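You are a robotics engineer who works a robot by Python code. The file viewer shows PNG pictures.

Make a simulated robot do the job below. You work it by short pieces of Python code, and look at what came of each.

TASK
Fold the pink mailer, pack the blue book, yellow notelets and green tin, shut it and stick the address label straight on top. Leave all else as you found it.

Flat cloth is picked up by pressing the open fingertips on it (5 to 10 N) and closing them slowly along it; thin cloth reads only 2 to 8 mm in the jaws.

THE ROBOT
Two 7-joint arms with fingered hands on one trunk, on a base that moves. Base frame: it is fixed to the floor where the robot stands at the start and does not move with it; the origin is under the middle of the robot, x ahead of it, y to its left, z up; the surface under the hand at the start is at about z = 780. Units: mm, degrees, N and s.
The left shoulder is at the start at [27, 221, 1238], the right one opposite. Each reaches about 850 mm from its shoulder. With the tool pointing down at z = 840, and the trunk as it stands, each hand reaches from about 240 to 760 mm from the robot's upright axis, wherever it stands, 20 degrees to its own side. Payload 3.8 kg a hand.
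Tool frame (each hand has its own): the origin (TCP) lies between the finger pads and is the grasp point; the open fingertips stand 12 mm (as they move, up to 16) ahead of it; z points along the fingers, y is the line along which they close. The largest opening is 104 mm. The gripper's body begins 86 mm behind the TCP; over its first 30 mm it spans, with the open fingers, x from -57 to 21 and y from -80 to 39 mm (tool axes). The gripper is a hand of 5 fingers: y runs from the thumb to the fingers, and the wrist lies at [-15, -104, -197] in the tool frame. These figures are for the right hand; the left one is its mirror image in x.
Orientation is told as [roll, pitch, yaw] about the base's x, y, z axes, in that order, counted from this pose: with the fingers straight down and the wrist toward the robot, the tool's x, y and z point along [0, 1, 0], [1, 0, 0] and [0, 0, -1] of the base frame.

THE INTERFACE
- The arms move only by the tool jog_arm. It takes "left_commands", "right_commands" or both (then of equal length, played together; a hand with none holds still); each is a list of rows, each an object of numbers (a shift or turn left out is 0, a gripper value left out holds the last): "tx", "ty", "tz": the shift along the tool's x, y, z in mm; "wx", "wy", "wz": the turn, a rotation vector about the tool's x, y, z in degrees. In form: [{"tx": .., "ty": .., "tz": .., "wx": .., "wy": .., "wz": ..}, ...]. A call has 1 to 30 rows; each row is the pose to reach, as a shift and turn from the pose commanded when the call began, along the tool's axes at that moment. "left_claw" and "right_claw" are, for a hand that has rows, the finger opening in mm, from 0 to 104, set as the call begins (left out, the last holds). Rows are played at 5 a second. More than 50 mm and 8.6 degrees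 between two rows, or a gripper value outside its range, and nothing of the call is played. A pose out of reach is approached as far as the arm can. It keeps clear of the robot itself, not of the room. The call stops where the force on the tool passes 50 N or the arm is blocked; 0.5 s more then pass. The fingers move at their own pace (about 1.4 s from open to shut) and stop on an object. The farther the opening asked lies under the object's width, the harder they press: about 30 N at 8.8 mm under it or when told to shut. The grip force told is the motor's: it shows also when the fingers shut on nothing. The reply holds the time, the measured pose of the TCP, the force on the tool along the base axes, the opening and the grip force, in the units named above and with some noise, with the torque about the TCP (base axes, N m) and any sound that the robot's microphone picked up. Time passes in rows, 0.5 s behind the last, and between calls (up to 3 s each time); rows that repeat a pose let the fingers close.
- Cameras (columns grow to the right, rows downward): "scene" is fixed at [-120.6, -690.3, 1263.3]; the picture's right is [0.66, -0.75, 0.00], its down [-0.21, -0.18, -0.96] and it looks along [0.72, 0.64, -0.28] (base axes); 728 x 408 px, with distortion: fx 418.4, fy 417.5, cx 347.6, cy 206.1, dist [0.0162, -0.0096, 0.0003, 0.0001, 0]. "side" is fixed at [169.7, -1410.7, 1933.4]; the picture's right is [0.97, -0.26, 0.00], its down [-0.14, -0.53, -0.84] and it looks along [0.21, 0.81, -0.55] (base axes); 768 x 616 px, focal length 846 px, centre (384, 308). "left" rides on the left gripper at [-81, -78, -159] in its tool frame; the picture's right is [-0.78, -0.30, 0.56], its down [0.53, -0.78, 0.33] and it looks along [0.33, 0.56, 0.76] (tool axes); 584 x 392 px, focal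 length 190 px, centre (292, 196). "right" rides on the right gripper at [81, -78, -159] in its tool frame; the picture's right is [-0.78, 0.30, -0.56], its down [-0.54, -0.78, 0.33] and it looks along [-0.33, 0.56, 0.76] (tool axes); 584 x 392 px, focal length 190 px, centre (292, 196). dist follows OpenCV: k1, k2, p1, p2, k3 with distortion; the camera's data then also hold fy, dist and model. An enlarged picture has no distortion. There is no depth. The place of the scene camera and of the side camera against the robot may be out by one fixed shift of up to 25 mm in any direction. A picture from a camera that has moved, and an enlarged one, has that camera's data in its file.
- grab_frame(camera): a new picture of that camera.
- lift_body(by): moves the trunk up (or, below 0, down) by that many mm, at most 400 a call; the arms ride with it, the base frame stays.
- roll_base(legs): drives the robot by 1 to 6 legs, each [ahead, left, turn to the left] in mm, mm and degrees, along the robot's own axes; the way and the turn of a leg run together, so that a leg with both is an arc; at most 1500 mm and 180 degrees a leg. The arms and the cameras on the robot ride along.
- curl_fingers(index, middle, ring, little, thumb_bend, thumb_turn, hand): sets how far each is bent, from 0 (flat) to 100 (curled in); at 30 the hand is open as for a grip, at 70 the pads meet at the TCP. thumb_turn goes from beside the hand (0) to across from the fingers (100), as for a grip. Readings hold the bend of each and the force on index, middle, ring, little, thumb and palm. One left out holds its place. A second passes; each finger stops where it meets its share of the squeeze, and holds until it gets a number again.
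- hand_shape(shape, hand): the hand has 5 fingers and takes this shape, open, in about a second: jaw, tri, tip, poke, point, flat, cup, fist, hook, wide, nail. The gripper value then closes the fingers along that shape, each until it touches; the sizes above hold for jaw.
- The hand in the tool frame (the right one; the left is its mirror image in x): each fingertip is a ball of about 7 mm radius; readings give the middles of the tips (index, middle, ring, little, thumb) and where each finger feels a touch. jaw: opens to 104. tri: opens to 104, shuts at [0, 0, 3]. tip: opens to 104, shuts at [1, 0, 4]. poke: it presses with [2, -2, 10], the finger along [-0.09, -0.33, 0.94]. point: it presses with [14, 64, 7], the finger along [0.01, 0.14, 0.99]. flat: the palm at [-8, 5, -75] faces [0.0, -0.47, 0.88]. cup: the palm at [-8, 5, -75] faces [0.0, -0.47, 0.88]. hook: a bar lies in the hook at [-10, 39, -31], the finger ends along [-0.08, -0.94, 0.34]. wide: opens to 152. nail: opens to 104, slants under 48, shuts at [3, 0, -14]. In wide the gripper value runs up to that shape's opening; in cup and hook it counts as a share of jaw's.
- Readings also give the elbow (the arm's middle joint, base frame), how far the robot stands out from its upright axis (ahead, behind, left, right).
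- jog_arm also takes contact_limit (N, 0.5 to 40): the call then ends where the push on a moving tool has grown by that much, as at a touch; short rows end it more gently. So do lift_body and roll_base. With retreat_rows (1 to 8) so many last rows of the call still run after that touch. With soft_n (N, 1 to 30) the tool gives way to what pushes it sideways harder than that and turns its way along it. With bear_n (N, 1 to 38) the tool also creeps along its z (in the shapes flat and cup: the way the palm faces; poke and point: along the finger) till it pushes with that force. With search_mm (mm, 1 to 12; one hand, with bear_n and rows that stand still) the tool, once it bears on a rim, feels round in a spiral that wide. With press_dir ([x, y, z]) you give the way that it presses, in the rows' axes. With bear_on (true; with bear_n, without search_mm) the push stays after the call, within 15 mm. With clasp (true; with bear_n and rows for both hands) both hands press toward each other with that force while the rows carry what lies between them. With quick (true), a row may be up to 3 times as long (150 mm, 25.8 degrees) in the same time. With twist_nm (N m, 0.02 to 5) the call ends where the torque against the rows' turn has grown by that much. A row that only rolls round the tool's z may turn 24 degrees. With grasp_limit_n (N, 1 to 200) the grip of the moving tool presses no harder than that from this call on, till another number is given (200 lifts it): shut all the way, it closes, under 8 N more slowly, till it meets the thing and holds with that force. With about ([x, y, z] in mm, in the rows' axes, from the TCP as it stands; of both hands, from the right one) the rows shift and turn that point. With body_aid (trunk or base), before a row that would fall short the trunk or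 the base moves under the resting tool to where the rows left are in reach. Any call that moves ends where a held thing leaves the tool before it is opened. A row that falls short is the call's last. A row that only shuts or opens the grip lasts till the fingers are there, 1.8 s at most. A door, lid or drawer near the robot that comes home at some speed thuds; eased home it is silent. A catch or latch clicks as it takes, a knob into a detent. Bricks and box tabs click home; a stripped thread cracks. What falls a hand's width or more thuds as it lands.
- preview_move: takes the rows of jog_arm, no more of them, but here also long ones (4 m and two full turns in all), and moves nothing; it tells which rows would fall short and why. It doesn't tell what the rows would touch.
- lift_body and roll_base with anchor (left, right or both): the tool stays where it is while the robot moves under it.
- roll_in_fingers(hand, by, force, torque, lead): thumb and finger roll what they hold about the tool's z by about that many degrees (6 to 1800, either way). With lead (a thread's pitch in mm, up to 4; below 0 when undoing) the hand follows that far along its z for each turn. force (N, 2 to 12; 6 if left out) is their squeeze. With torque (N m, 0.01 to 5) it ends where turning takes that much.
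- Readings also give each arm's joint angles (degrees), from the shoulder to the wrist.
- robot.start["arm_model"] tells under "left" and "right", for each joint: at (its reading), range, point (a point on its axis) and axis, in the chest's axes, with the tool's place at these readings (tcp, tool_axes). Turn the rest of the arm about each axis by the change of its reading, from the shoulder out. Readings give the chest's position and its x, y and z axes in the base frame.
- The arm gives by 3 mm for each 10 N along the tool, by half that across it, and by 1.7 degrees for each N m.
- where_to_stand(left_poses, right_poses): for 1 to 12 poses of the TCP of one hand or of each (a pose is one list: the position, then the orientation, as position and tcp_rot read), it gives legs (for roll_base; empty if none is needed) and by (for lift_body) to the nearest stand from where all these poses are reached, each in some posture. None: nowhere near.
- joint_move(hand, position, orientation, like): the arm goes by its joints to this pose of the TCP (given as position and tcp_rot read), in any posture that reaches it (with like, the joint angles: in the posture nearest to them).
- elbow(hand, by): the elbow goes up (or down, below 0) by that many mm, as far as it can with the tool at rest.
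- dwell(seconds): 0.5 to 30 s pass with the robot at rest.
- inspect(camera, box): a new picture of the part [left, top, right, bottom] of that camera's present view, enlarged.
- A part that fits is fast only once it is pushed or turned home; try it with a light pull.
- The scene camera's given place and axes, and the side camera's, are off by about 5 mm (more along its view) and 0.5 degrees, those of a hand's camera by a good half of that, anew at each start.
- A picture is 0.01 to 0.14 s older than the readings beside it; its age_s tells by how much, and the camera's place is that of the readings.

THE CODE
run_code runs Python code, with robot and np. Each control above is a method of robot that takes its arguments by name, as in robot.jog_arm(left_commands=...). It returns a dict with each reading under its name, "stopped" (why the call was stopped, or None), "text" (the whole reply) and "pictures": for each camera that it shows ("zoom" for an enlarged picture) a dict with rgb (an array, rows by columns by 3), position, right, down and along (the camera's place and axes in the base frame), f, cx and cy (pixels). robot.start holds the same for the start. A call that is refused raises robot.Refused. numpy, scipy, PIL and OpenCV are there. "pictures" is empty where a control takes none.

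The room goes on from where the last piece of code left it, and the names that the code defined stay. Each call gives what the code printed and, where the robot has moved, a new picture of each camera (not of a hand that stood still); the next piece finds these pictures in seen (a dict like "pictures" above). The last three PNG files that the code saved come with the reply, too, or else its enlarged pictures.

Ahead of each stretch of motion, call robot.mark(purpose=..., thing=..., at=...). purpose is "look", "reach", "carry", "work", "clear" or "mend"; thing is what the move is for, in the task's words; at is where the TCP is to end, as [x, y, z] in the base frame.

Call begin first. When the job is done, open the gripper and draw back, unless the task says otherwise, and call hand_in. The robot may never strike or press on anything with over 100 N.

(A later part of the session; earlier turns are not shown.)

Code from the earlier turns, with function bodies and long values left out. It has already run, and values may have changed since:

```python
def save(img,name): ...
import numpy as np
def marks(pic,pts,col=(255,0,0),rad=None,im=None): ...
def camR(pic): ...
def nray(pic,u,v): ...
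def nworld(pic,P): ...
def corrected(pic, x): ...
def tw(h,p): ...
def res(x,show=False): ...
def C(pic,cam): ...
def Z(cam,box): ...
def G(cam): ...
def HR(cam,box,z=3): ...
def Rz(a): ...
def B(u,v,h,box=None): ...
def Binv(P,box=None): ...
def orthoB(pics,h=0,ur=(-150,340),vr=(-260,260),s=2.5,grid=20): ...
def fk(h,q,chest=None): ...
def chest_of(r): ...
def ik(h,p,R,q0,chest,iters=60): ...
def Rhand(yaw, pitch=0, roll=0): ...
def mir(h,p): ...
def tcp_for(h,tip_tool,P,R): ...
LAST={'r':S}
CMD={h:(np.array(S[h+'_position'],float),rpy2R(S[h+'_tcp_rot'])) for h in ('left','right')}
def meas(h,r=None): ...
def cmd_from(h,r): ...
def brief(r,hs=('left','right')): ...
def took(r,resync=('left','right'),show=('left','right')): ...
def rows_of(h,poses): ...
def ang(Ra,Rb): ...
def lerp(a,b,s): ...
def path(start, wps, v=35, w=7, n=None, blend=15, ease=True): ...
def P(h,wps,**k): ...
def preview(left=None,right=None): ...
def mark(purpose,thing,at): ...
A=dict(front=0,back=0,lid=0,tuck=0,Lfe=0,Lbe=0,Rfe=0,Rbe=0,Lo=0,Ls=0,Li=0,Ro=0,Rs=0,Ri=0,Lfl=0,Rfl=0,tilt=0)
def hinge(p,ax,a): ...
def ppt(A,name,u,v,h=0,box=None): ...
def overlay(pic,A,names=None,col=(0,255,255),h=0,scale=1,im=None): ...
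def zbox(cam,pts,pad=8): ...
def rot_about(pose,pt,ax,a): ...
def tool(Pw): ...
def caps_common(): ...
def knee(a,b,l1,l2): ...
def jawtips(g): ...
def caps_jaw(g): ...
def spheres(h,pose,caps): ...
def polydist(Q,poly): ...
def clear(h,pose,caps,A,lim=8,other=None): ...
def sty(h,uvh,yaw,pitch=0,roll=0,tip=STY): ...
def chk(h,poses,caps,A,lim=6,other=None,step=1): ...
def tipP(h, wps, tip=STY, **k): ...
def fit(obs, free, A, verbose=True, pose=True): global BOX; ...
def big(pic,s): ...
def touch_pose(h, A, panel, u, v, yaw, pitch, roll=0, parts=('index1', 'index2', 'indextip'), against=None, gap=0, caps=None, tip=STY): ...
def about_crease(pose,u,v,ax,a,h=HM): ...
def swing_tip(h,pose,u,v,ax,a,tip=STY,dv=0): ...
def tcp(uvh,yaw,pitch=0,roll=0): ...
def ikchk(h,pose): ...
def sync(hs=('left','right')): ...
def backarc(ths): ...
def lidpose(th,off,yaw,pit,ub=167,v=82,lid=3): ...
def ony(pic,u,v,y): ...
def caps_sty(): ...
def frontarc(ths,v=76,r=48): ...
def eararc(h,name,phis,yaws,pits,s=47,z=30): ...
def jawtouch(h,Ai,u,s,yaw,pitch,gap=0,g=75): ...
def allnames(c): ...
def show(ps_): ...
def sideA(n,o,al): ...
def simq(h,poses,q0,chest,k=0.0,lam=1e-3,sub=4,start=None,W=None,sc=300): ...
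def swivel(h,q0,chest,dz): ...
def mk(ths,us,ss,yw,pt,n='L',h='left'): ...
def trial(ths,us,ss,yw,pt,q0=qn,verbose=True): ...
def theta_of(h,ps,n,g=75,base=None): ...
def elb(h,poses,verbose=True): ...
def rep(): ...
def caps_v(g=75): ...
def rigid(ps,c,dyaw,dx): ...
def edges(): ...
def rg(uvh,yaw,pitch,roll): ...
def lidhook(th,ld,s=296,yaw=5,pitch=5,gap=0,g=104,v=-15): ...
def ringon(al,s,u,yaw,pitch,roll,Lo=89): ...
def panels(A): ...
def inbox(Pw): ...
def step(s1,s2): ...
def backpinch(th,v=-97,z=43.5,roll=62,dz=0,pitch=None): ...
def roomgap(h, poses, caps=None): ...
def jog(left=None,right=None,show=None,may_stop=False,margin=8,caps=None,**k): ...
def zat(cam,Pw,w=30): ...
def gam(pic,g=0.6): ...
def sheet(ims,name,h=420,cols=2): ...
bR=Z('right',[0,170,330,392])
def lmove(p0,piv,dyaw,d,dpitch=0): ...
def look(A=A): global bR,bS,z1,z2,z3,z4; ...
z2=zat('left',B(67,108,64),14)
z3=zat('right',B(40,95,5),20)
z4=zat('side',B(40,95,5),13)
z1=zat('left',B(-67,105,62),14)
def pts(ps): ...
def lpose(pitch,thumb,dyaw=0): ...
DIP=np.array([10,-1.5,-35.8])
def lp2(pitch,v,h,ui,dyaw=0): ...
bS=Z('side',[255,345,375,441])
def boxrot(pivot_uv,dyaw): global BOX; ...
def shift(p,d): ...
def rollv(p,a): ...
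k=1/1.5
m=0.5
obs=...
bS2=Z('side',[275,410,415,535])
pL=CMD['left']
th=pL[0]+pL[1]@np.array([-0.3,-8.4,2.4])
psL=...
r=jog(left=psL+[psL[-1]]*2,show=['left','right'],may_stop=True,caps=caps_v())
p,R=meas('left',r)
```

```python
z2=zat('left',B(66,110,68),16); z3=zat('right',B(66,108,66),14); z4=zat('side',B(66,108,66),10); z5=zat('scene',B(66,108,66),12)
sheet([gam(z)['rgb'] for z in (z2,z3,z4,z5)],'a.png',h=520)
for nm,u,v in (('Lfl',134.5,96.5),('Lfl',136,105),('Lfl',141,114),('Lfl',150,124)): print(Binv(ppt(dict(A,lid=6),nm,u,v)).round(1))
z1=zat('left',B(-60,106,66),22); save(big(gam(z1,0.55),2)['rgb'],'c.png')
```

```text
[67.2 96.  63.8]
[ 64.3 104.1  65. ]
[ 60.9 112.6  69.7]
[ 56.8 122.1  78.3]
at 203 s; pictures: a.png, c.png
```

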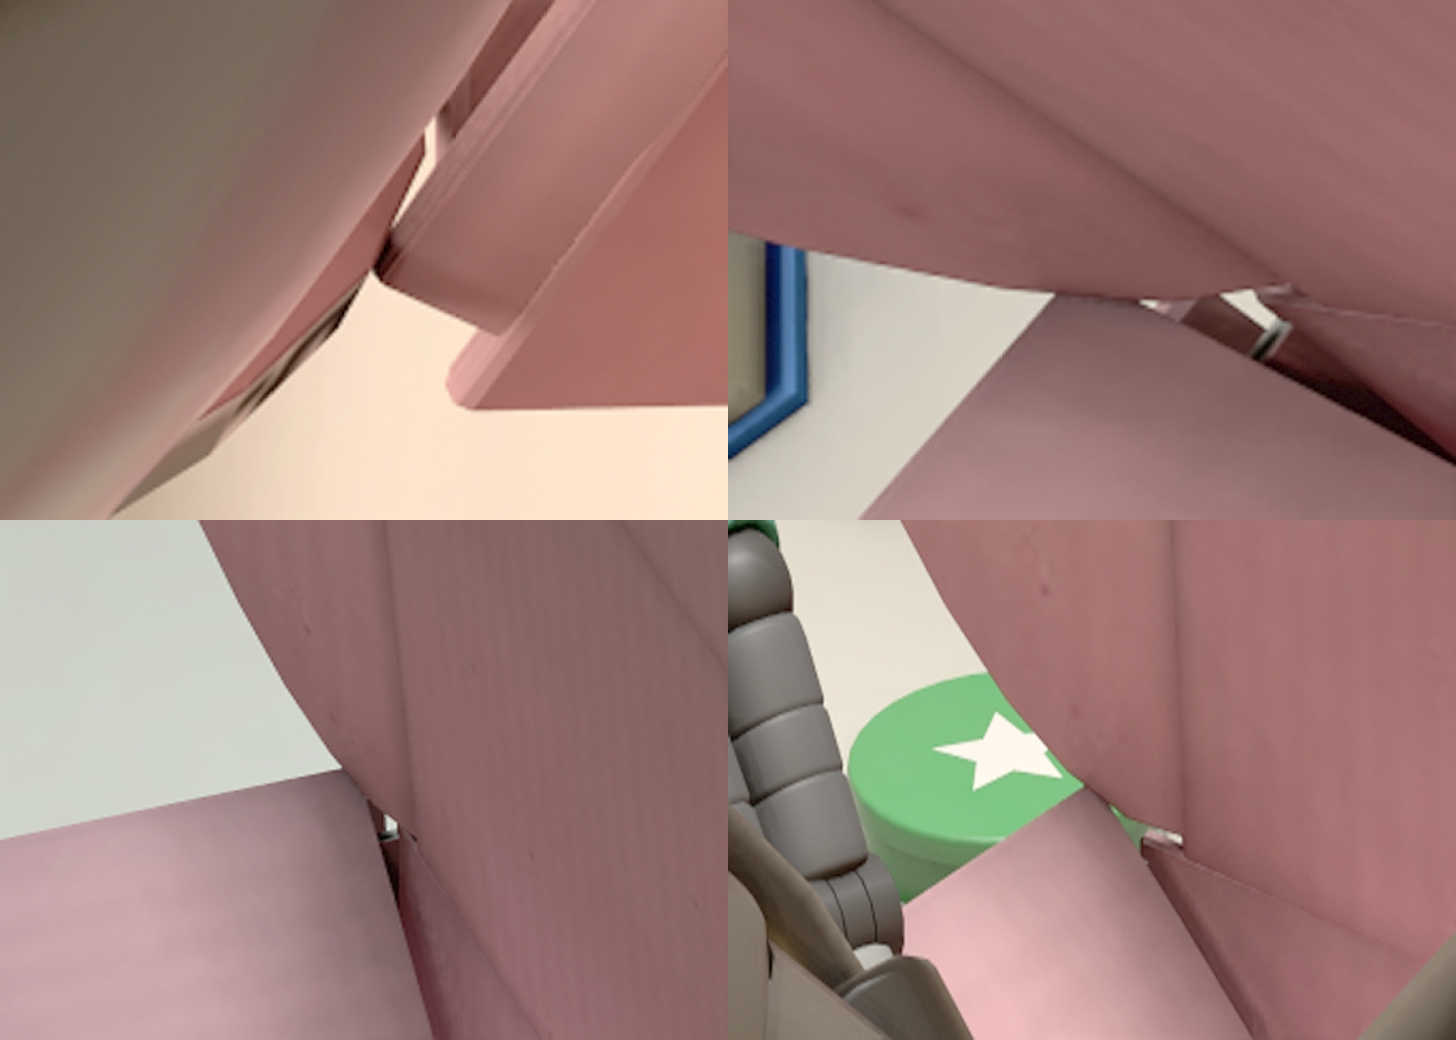

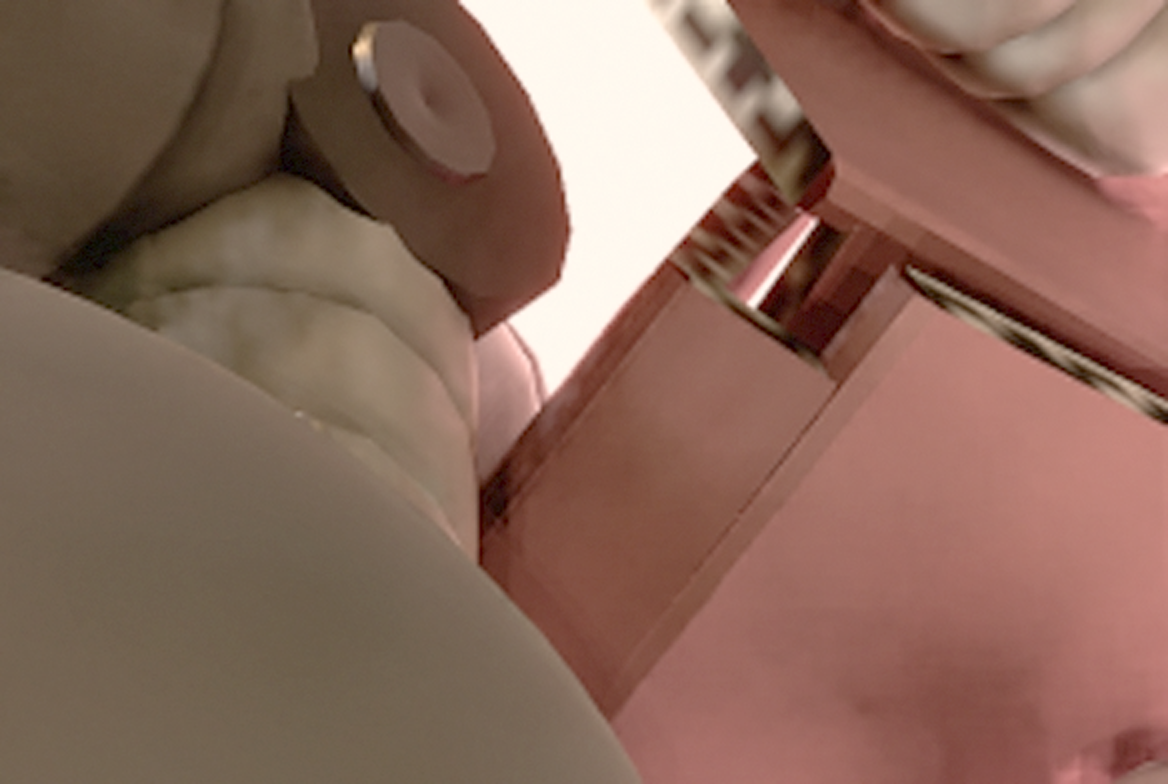

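```python
pR=CMD['right']
psR=[shift(pR,d) for d in ((1.5,0,0),(3.5,0,0),(5,0,0))]
mark('work','pink mailer back wall',psR[-1][0])
r=jog(right=psR+[psR[-1]]*2,show=['left','right'],may_stop=True)
A.update(back=85)
look()
```

```text
t 203.6 stopped: None
  left p [329.3, -79.4, 820.7] uvh [-60.6 107.2  37.1] rot [5.9, -13.1, -104.3] F [-3.1, 4.5, 2.7] gap 25.3 grip 12.4 ff [1.5, 9.8, 0.8, 0.0, 12.1, 0.0] q [26, 22, -28, 84, 78, -82, -84]
  right p [485.4, -257.7, 819.9] uvh [ 76.1 -86.3  36.3] rot [55.9, 0.1, 8.6] F [1.6, -4.8, 6.7] gap 0.1 grip 23.8 ff [17.4, 1.5, 1.7, 1.4, 21.2, 0.1] q [41, 30, -46, 53, 118, -42, -19]
  | right joints allow a turn about the tool's z of: [100.0, -20.0]
  | stops so far: 2
bend [49.0, 100.0, 52.0, 35.0, 69.0, 100.0] meanF [-3.73, 5.01, 2.52] [1.61, -4.58, 6.41]
[[-78.1  79.2  38.3]
 [-49.9 124.6  93.9]
 [-44.7  70.4  46.7]
 [-35.9  49.4  68.9]
 [-57.3 112.6  33.9]]
touch [[-72.1, 79.3, 37.9], [-55.2, 105.2, 66.7], [-45.1, 73.3, 42.9], None, [-56.9, 106.4, 34.2]]
at 204 s; pictures: scene, right, side, s.png, r.png, a.png
```

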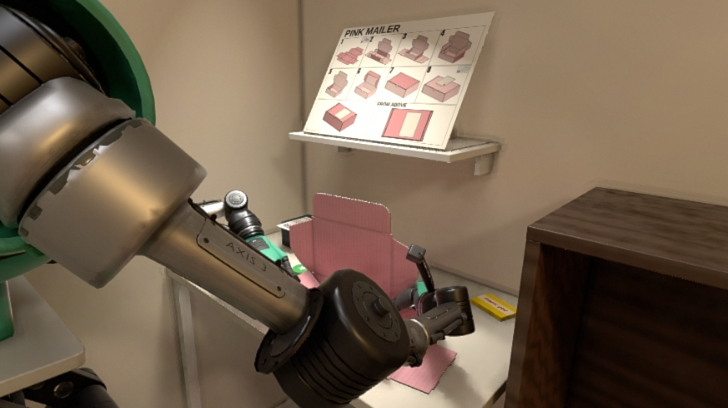

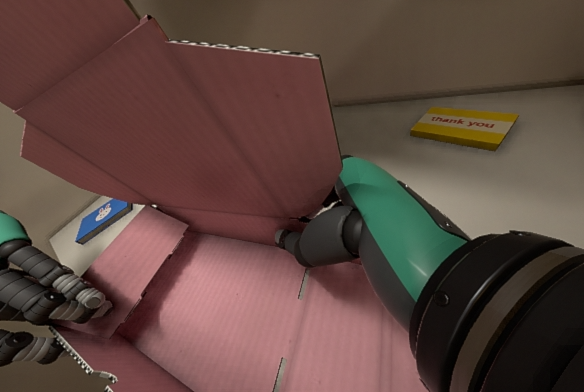

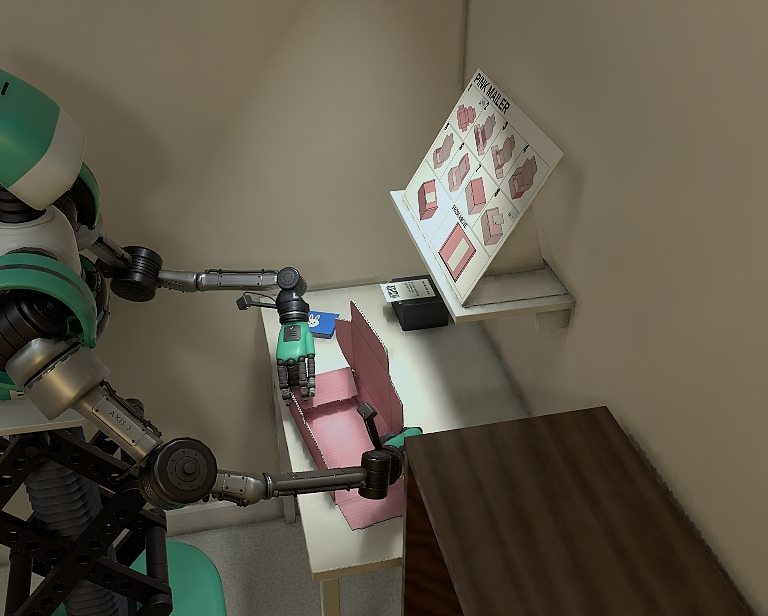

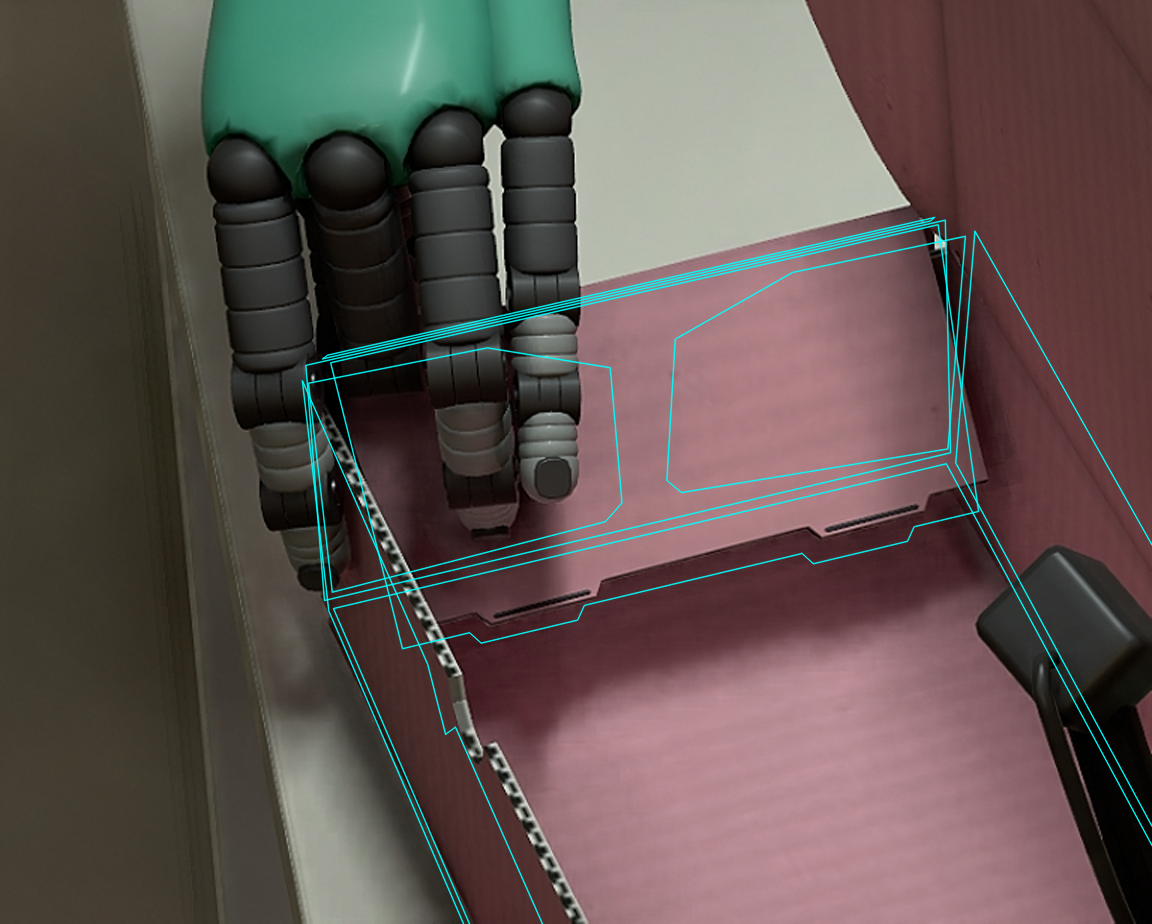

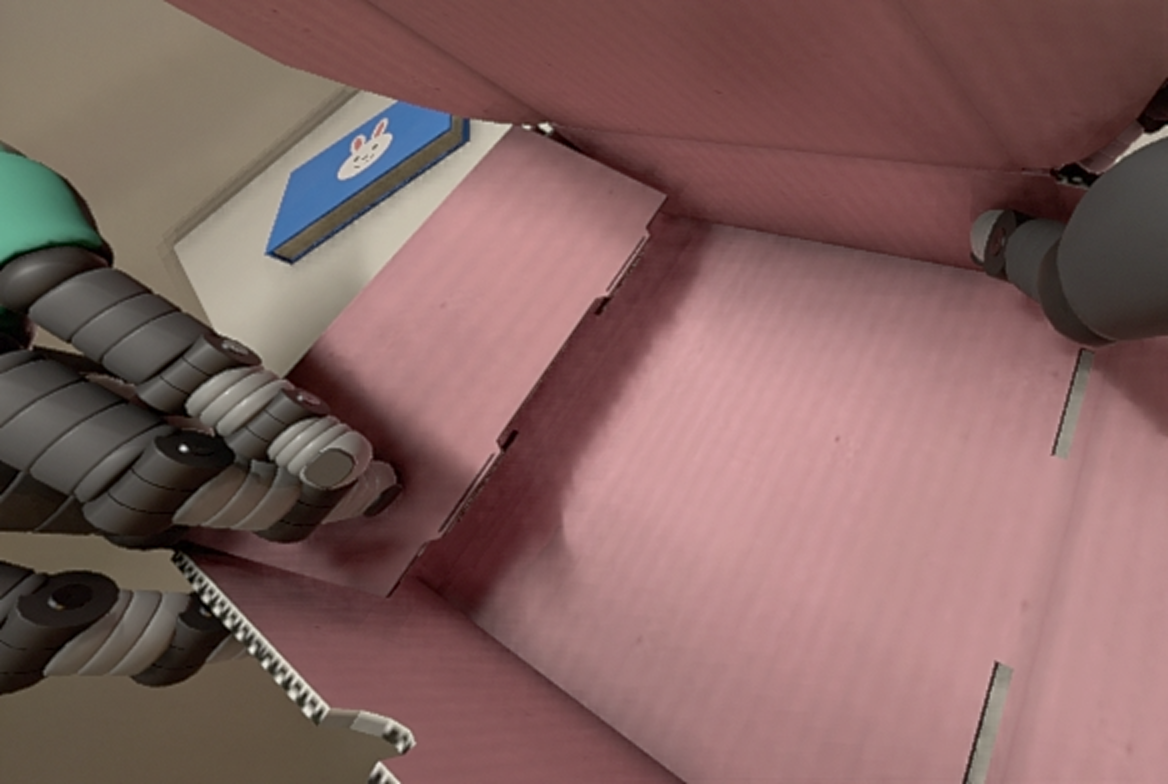

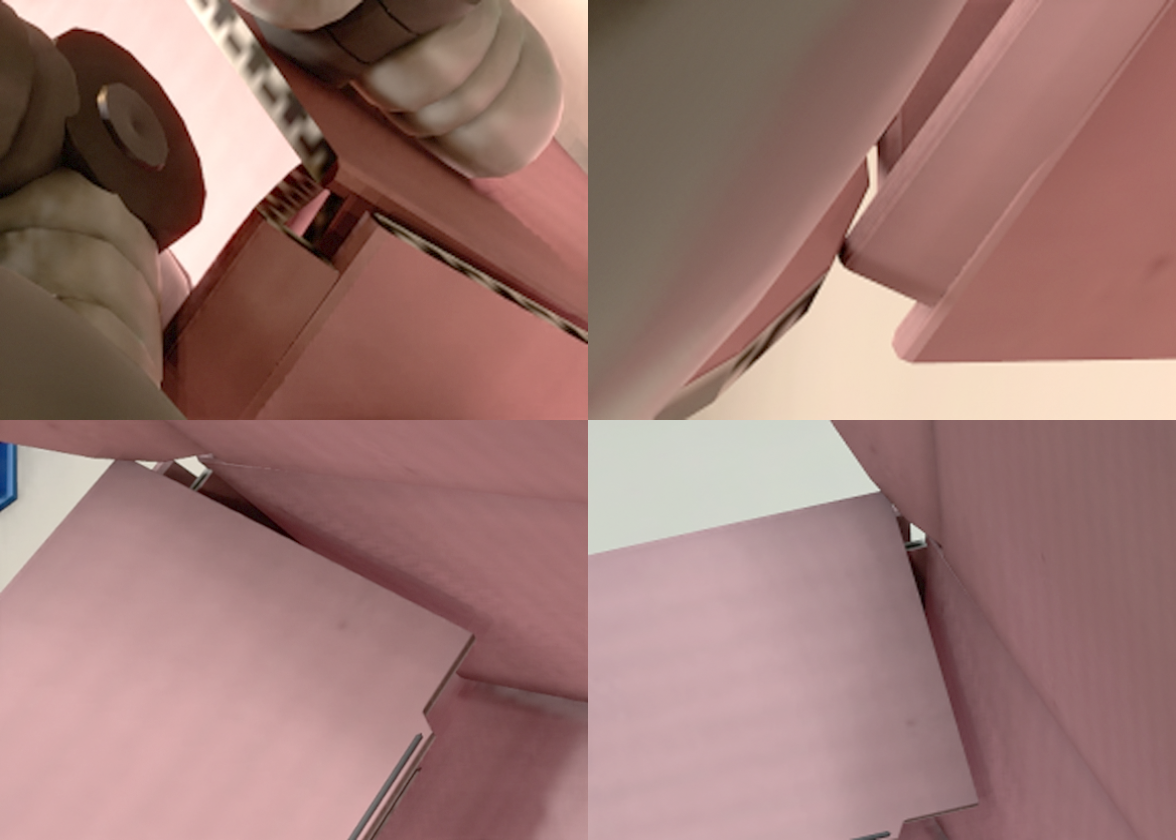

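```python
boxrot((-55,105),0.9)
pL=CMD['left']; hp=B(-55,105,0)
psL=[lmove(pL,hp,0,d,a) for a,d in ((1.5,(0,0.3,-1)),(3.2,(0,0.8,-2.5)),(5,(0,1.5,-4)),(6,(0,2,-5)))]
mark('work','pink mailer left side wall',psL[-1][0])
r=jog(left=psL+[psL[-1]]*2,show=['left','right'],may_stop=True,caps=caps_v())
A.update(back=88)
look()
```

```text
t 205.3 stopped: None
  left p [330.6, -82.1, 821.1] uvh [-59.6 104.5  37.5] rot [3.8, -8.2, -103.8] F [-5.3, 4.1, 11.7] gap 26.8 grip 11.0 ff [1.2, 11.8, 0.2, 0.0, 9.2, 0.1] q [28, 22, -31, 85, 74, -82, -80]
  right p [485.7, -257.7, 819.9] uvh [ 73.4 -88.4  36.3] rot [55.9, 0.1, 8.5] F [3.8, -4.2, 6.4] gap 0.1 grip 23.7 ff [18.5, 1.7, 1.5, 1.3, 20.1, 0.0] q [41, 30, -46, 52, 118, -42, -19]
  | left joints allow a turn about the tool's z of: [120.0, -110.0]
  | stops so far: 2
bend [50.0, 100.0, 53.0, 35.0, 68.0, 100.0] meanF [-5.8, 7.77, 13.72] [3.96, -4.66, 5.43]
[[-77.9  77.8  35.1]
 [-49.3 117.1  96.2]
 [-43.7  67.2  43. ]
 [-35.6  43.6  63.7]
 [-53.7 111.5  34.3]]
touch [[-70.9, 77.6, 36.0], [-52.7, 102.9, 69.1], [-44.8, 71.0, 39.0], None, [-53.7, 106.8, 34.7]]
at 205 s; pictures: scene, left, side, s.png, r.png, a.png
```

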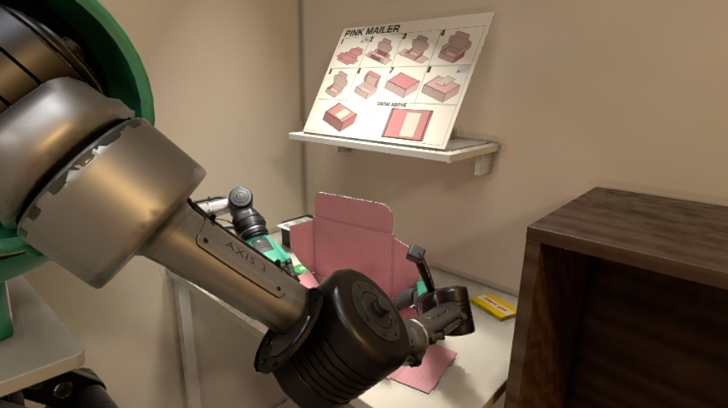

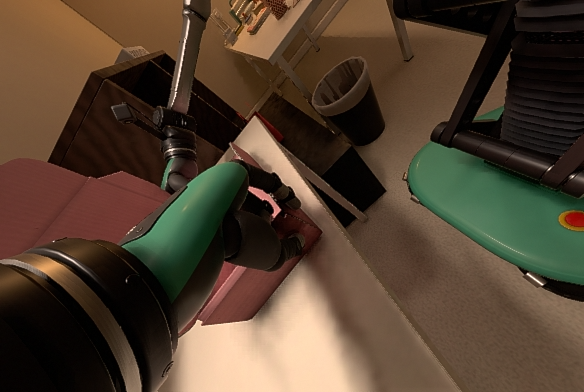

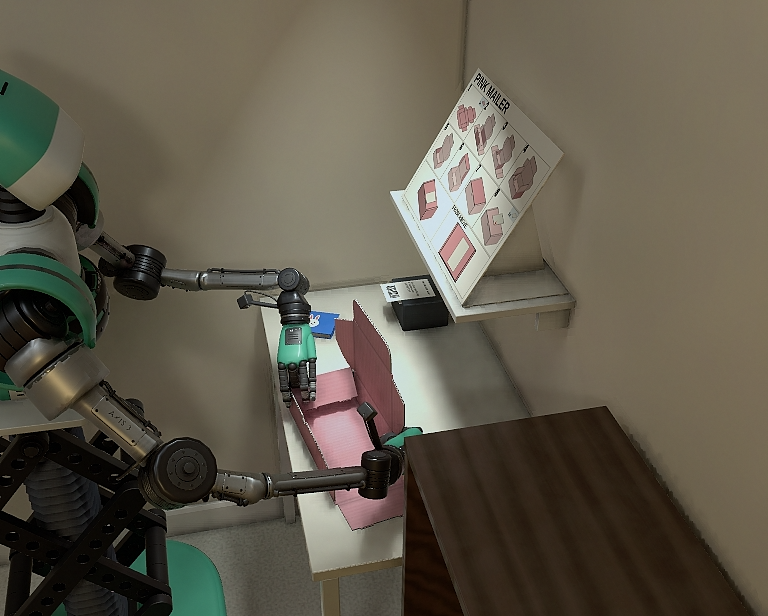

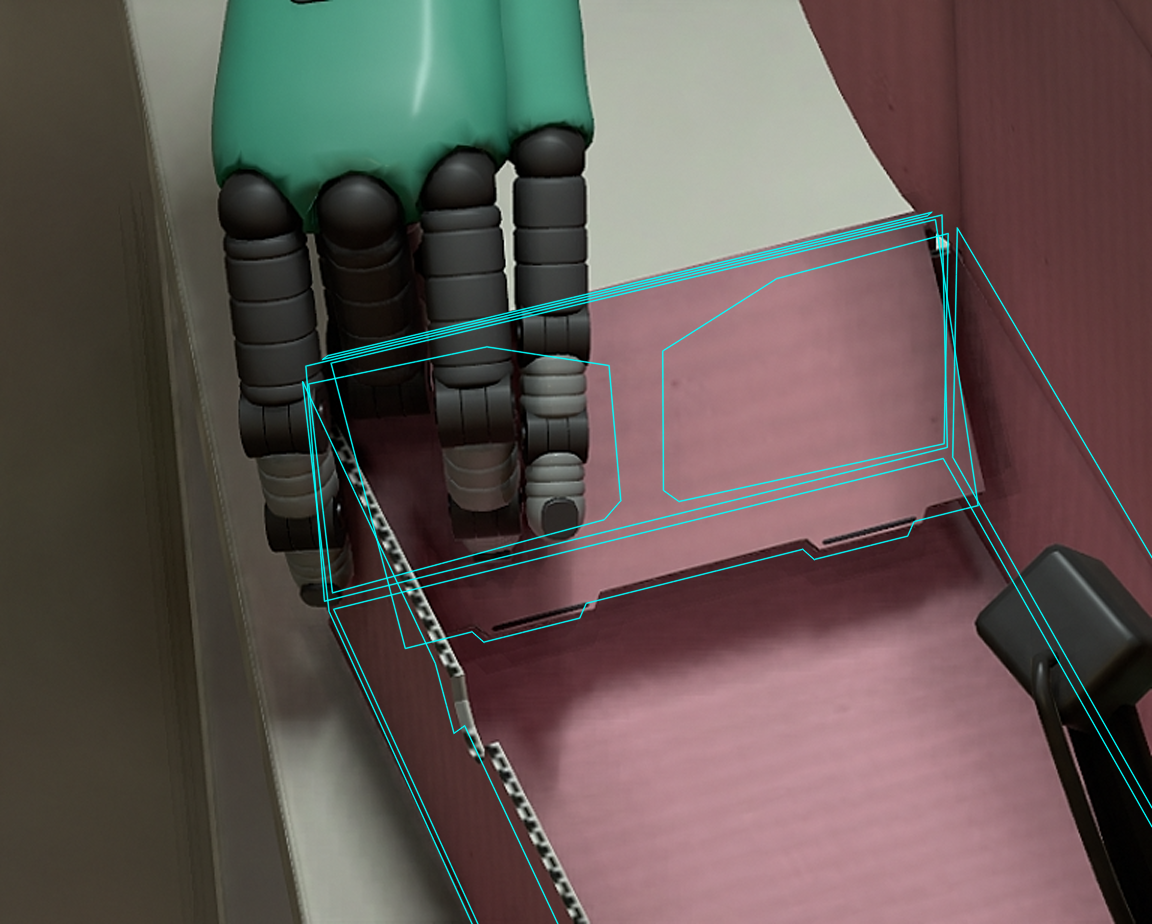

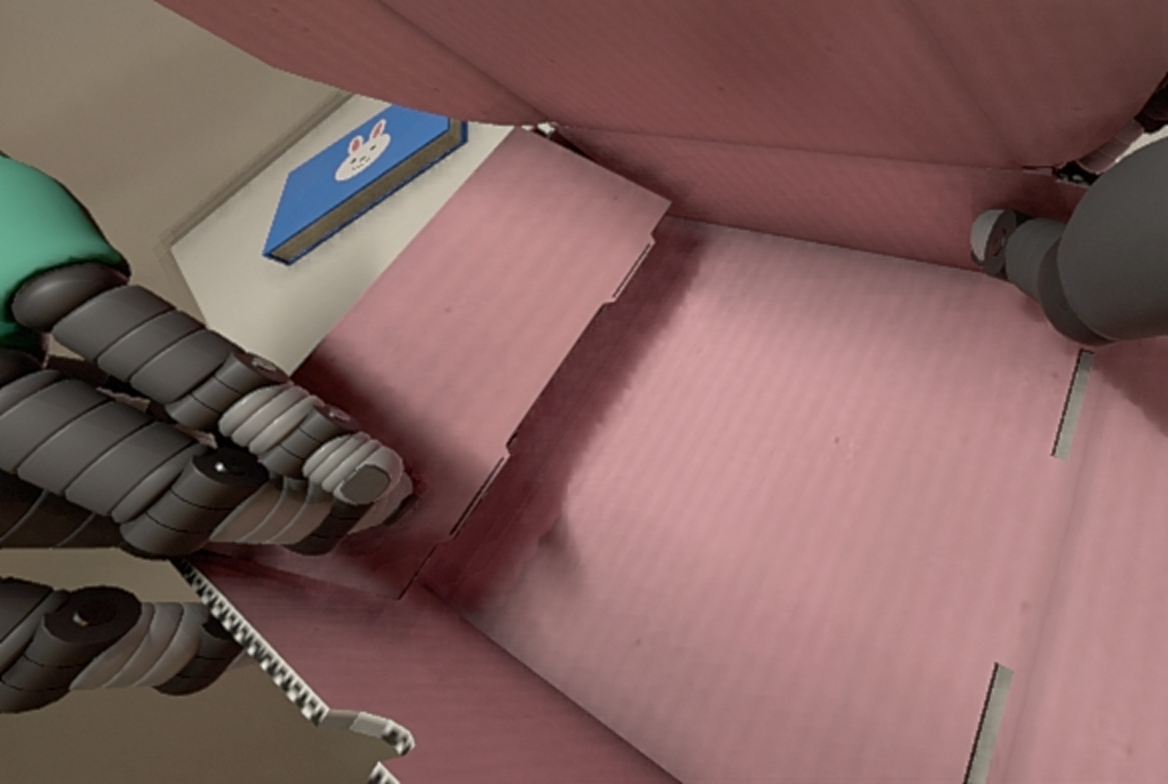

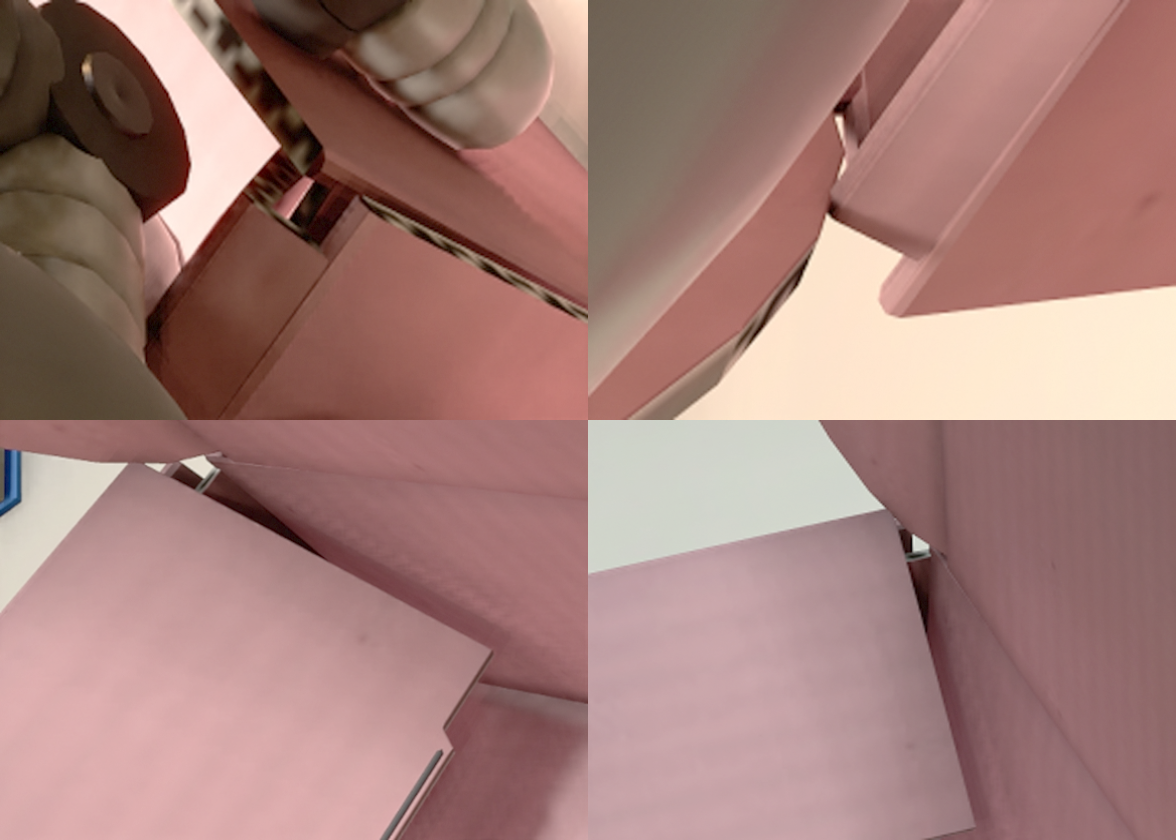

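```python
pL=CMD['left']; th=pL[0]+pL[1]@np.array([-0.3,-8.4,2.4])
psL=[lmove(pL,th,0,d,a) for a,d in ((0.5,(0,0,-2)),(1.2,(0,0,-4.5)),(2.2,(0,0,-7)),(3,(0,0,-9)),(3.5,(0,0,-10)))]
mark('work','pink mailer left side wall',psL[-1][0])
r=jog(left=psL+[psL[-1]]*2,show=['left','right'],may_stop=True,caps=caps_v())
A.update(Ls=70,Li=95)
look()
```

```text
t 207.1 stopped: None
  left p [332.0, -83.3, 819.6] uvh [-58.4 103.1  36. ] rot [3.5, -4.7, -103.8] F [-5.5, 7.0, 28.4] gap 26.3 grip 23.8 ff [2.3, 29.8, 0.0, 0.0, 14.6, 0.0] q [29, 21, -33, 85, 71, -83, -77]
  right p [485.1, -257.7, 820.0] uvh [ 72.8 -88.3  36.4] rot [55.8, 0.1, 8.5] F [5.9, -4.6, 3.9] gap 0.1 grip 24.4 ff [18.2, 1.8, 2.1, 1.6, 20.1, 0.0] q [41, 30, -46, 52, 118, -42, -19]
  | left joints allow a turn about the tool's z of: [120.0, -110.0]
  | stops so far: 2
bend [50.0, 100.0, 53.0, 35.0, 69.0, 100.0] meanF [-5.87, 7.04, 28.22] [4.58, -4.53, 4.07]
[[-76.6  76.6  31.8]
 [-48.7 112.7  93.7]
 [-42.5  65.6  39.5]
 [-34.8  40.8  59. ]
 [-53.4 109.3  33.1]]
touch [[-71.7, 76.5, 32.3], [-52.9, 100.3, 67.2], None, None, [-53.2, 105.6, 33.5]]
at 207 s; pictures: scene, left, side, s.png, r.png, a.png
```

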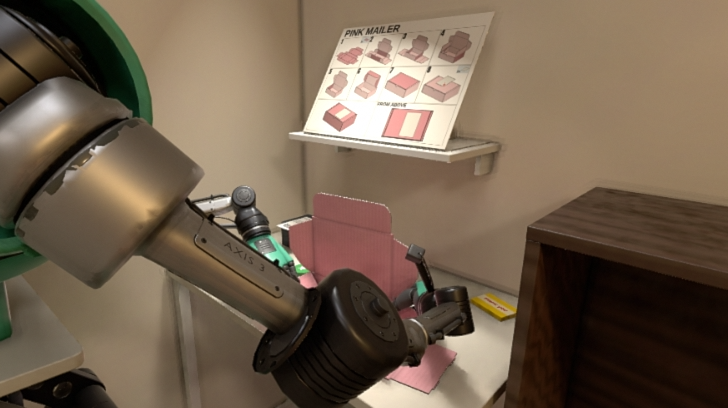

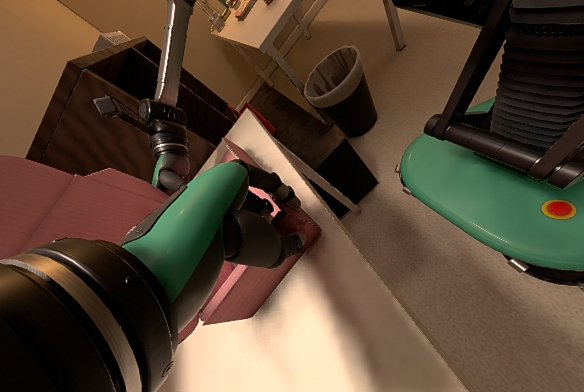

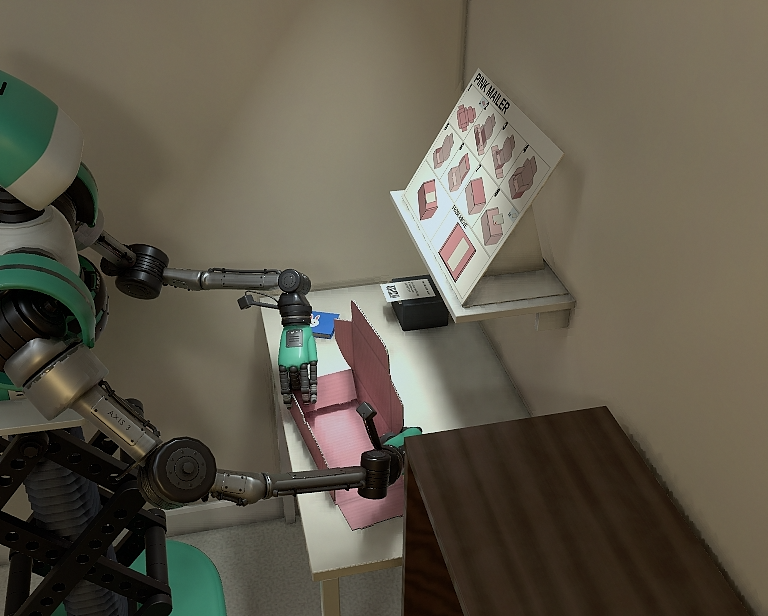

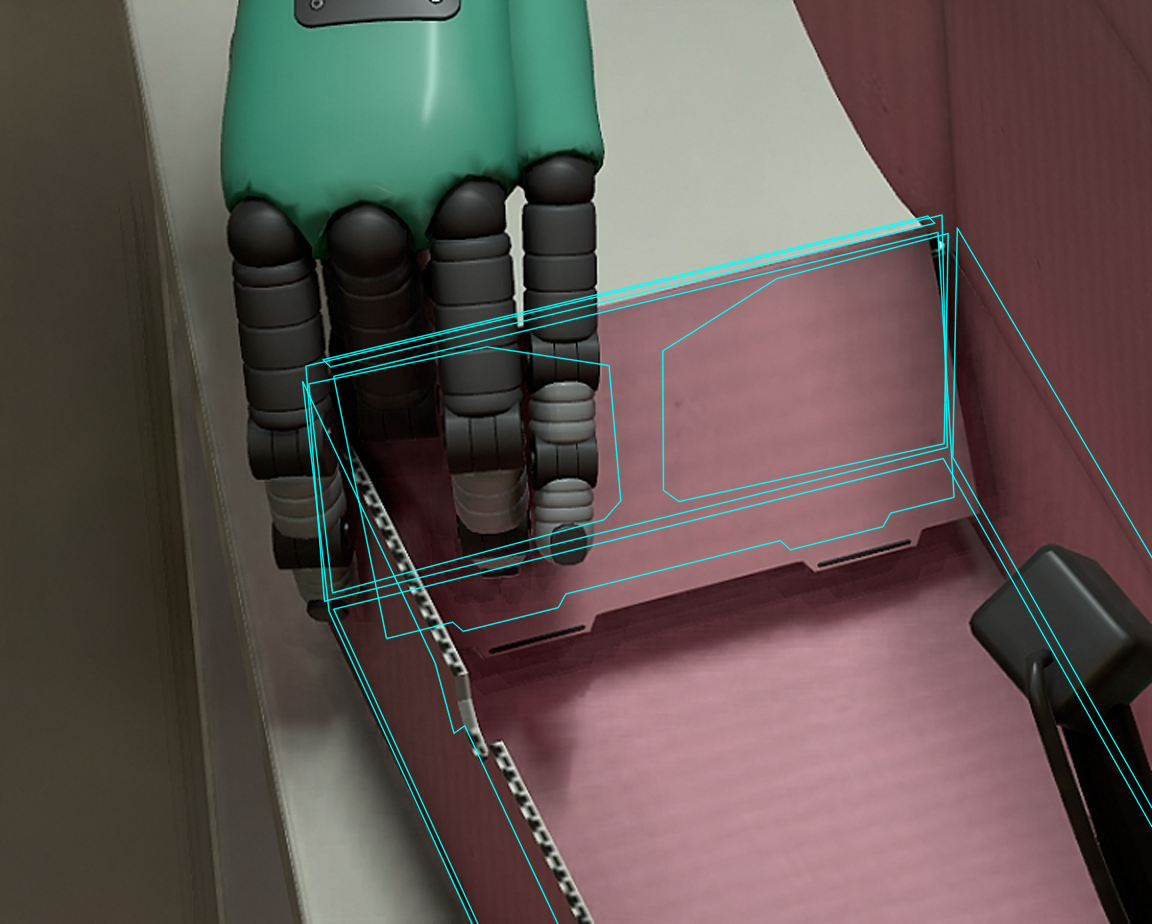

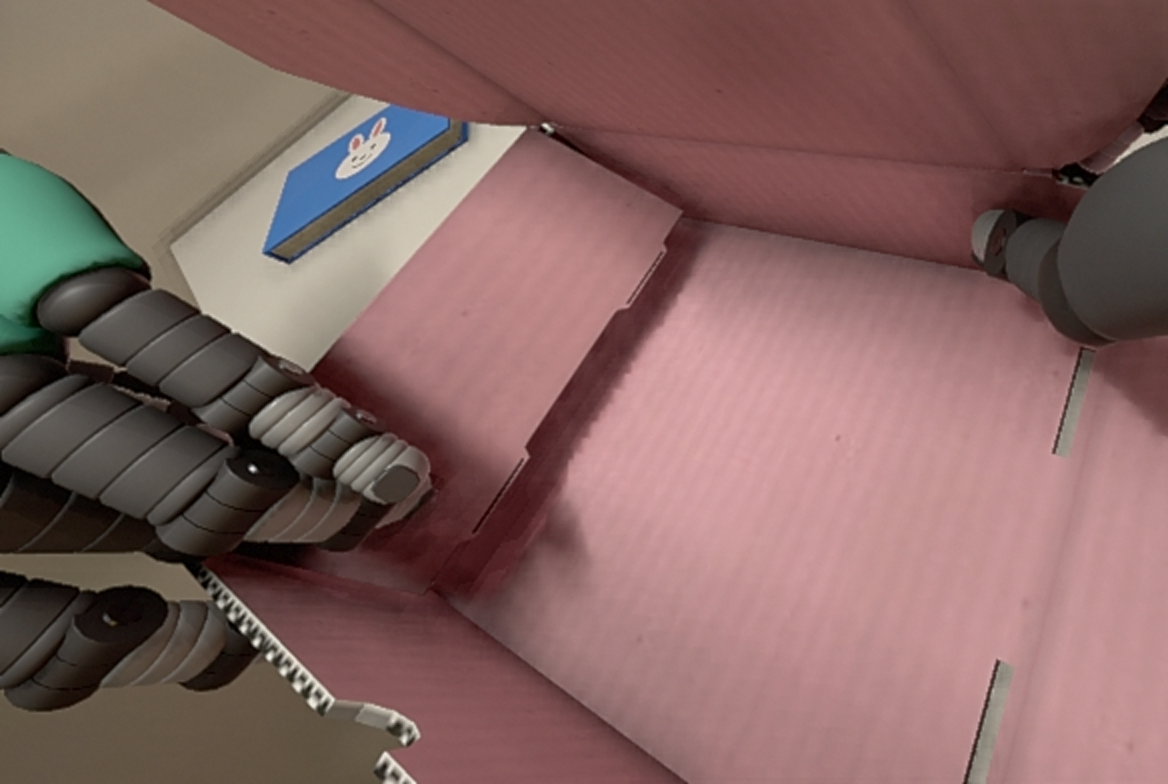

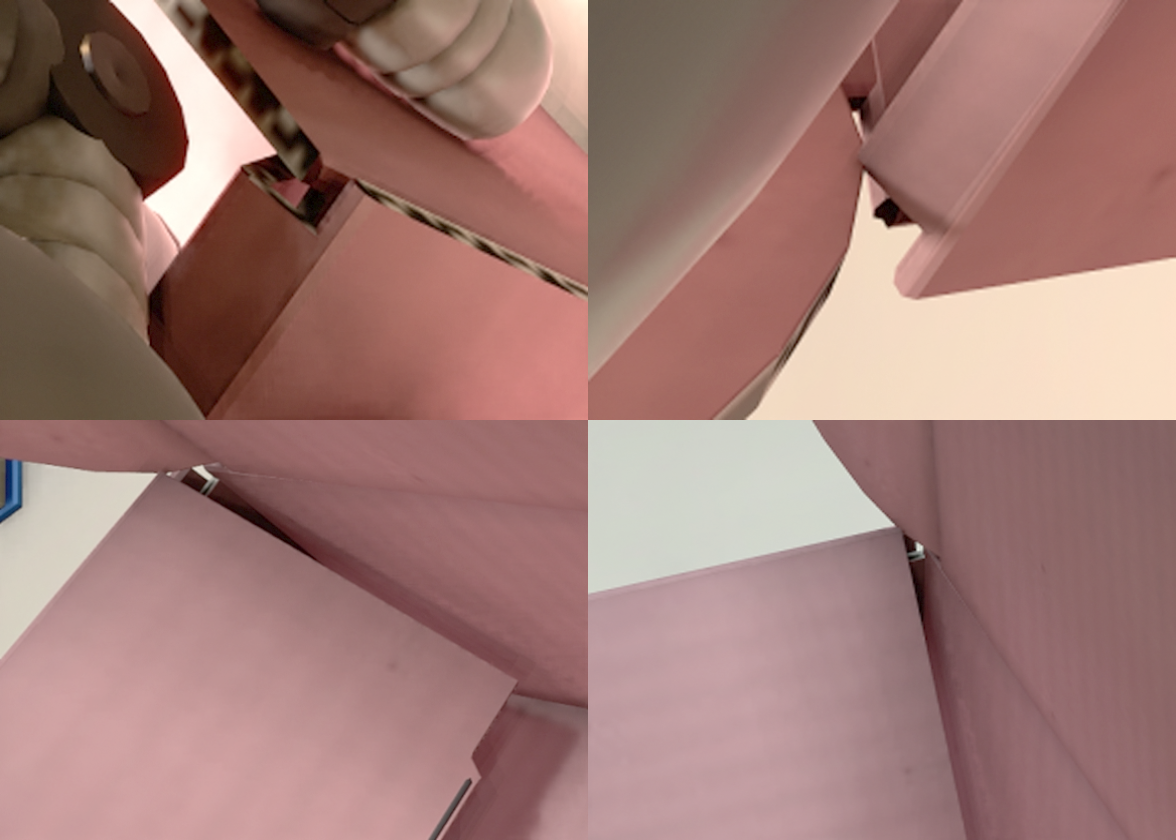

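```python
r=robot.curl_fingers(hand='left',ring=84); LAST['r']=r; brief(r)
r=robot.dwell(seconds=0.6); LAST['r']=r; brief(r,['left'])
A.update(Ls=80,Li=98)
look()
```

```text
t 208.5 stopped: None
  left p [330.4, -84.1, 817.5] uvh [-60.1 102.5  33.9] rot [3.4, -4.8, -104.1] F [-2.7, 6.7, 25.9] gap 26.1 grip 26.5 ff [2.6, 29.3, 5.1, 0.0, 15.6, 0.0] q [29, 21, -33, 85, 71, -83, -78]
  right p [485.4, -257.6, 820.0] uvh [ 73.1 -88.3  36.4] rot [55.8, 0.1, 8.4] F [4.5, -4.0, 5.3] gap 0.1 grip 24.5 ff [18.8, 1.8, 1.7, 1.1, 19.8, 0.0] q [41, 30, -46, 52, 118, -42, -19]
  | stops so far: 2
t 209.5 stopped: None
  left p [331.3, -87.4, 815.7] uvh [-59.6  99.1  32.1] rot [3.0, -4.2, -104.1] F [-1.3, -3.7, 21.2] gap 28.8 grip 23.7 ff [1.1, 21.0, 8.1, 0.0, 17.3, 0.0] q [29, 21, -34, 84, 70, -83, -77]
  | heard: click, click
  | stops so far: 2
bend [51.0, 100.0, 75.0, 35.0, 68.0, 100.0] meanF [-1.74, -2.37, 20.98] [2.83, -3.0, 5.93]
[[-76.7  74.2  28.2]
 [-50.  111.4  92.2]
 [-35.4  90.9  43.7]
 [-37.3  35.2  53.7]
 [-53.5 109.3  27. ]]
touch [[-71.5, 72.7, 27.8], [-53.5, 97.7, 63.5], [-36.8, 96.3, 41.6], None, [-54.1, 105.9, 27.3]]
at 209 s; pictures: scene, left, side, s.png, r.png, a.png
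```

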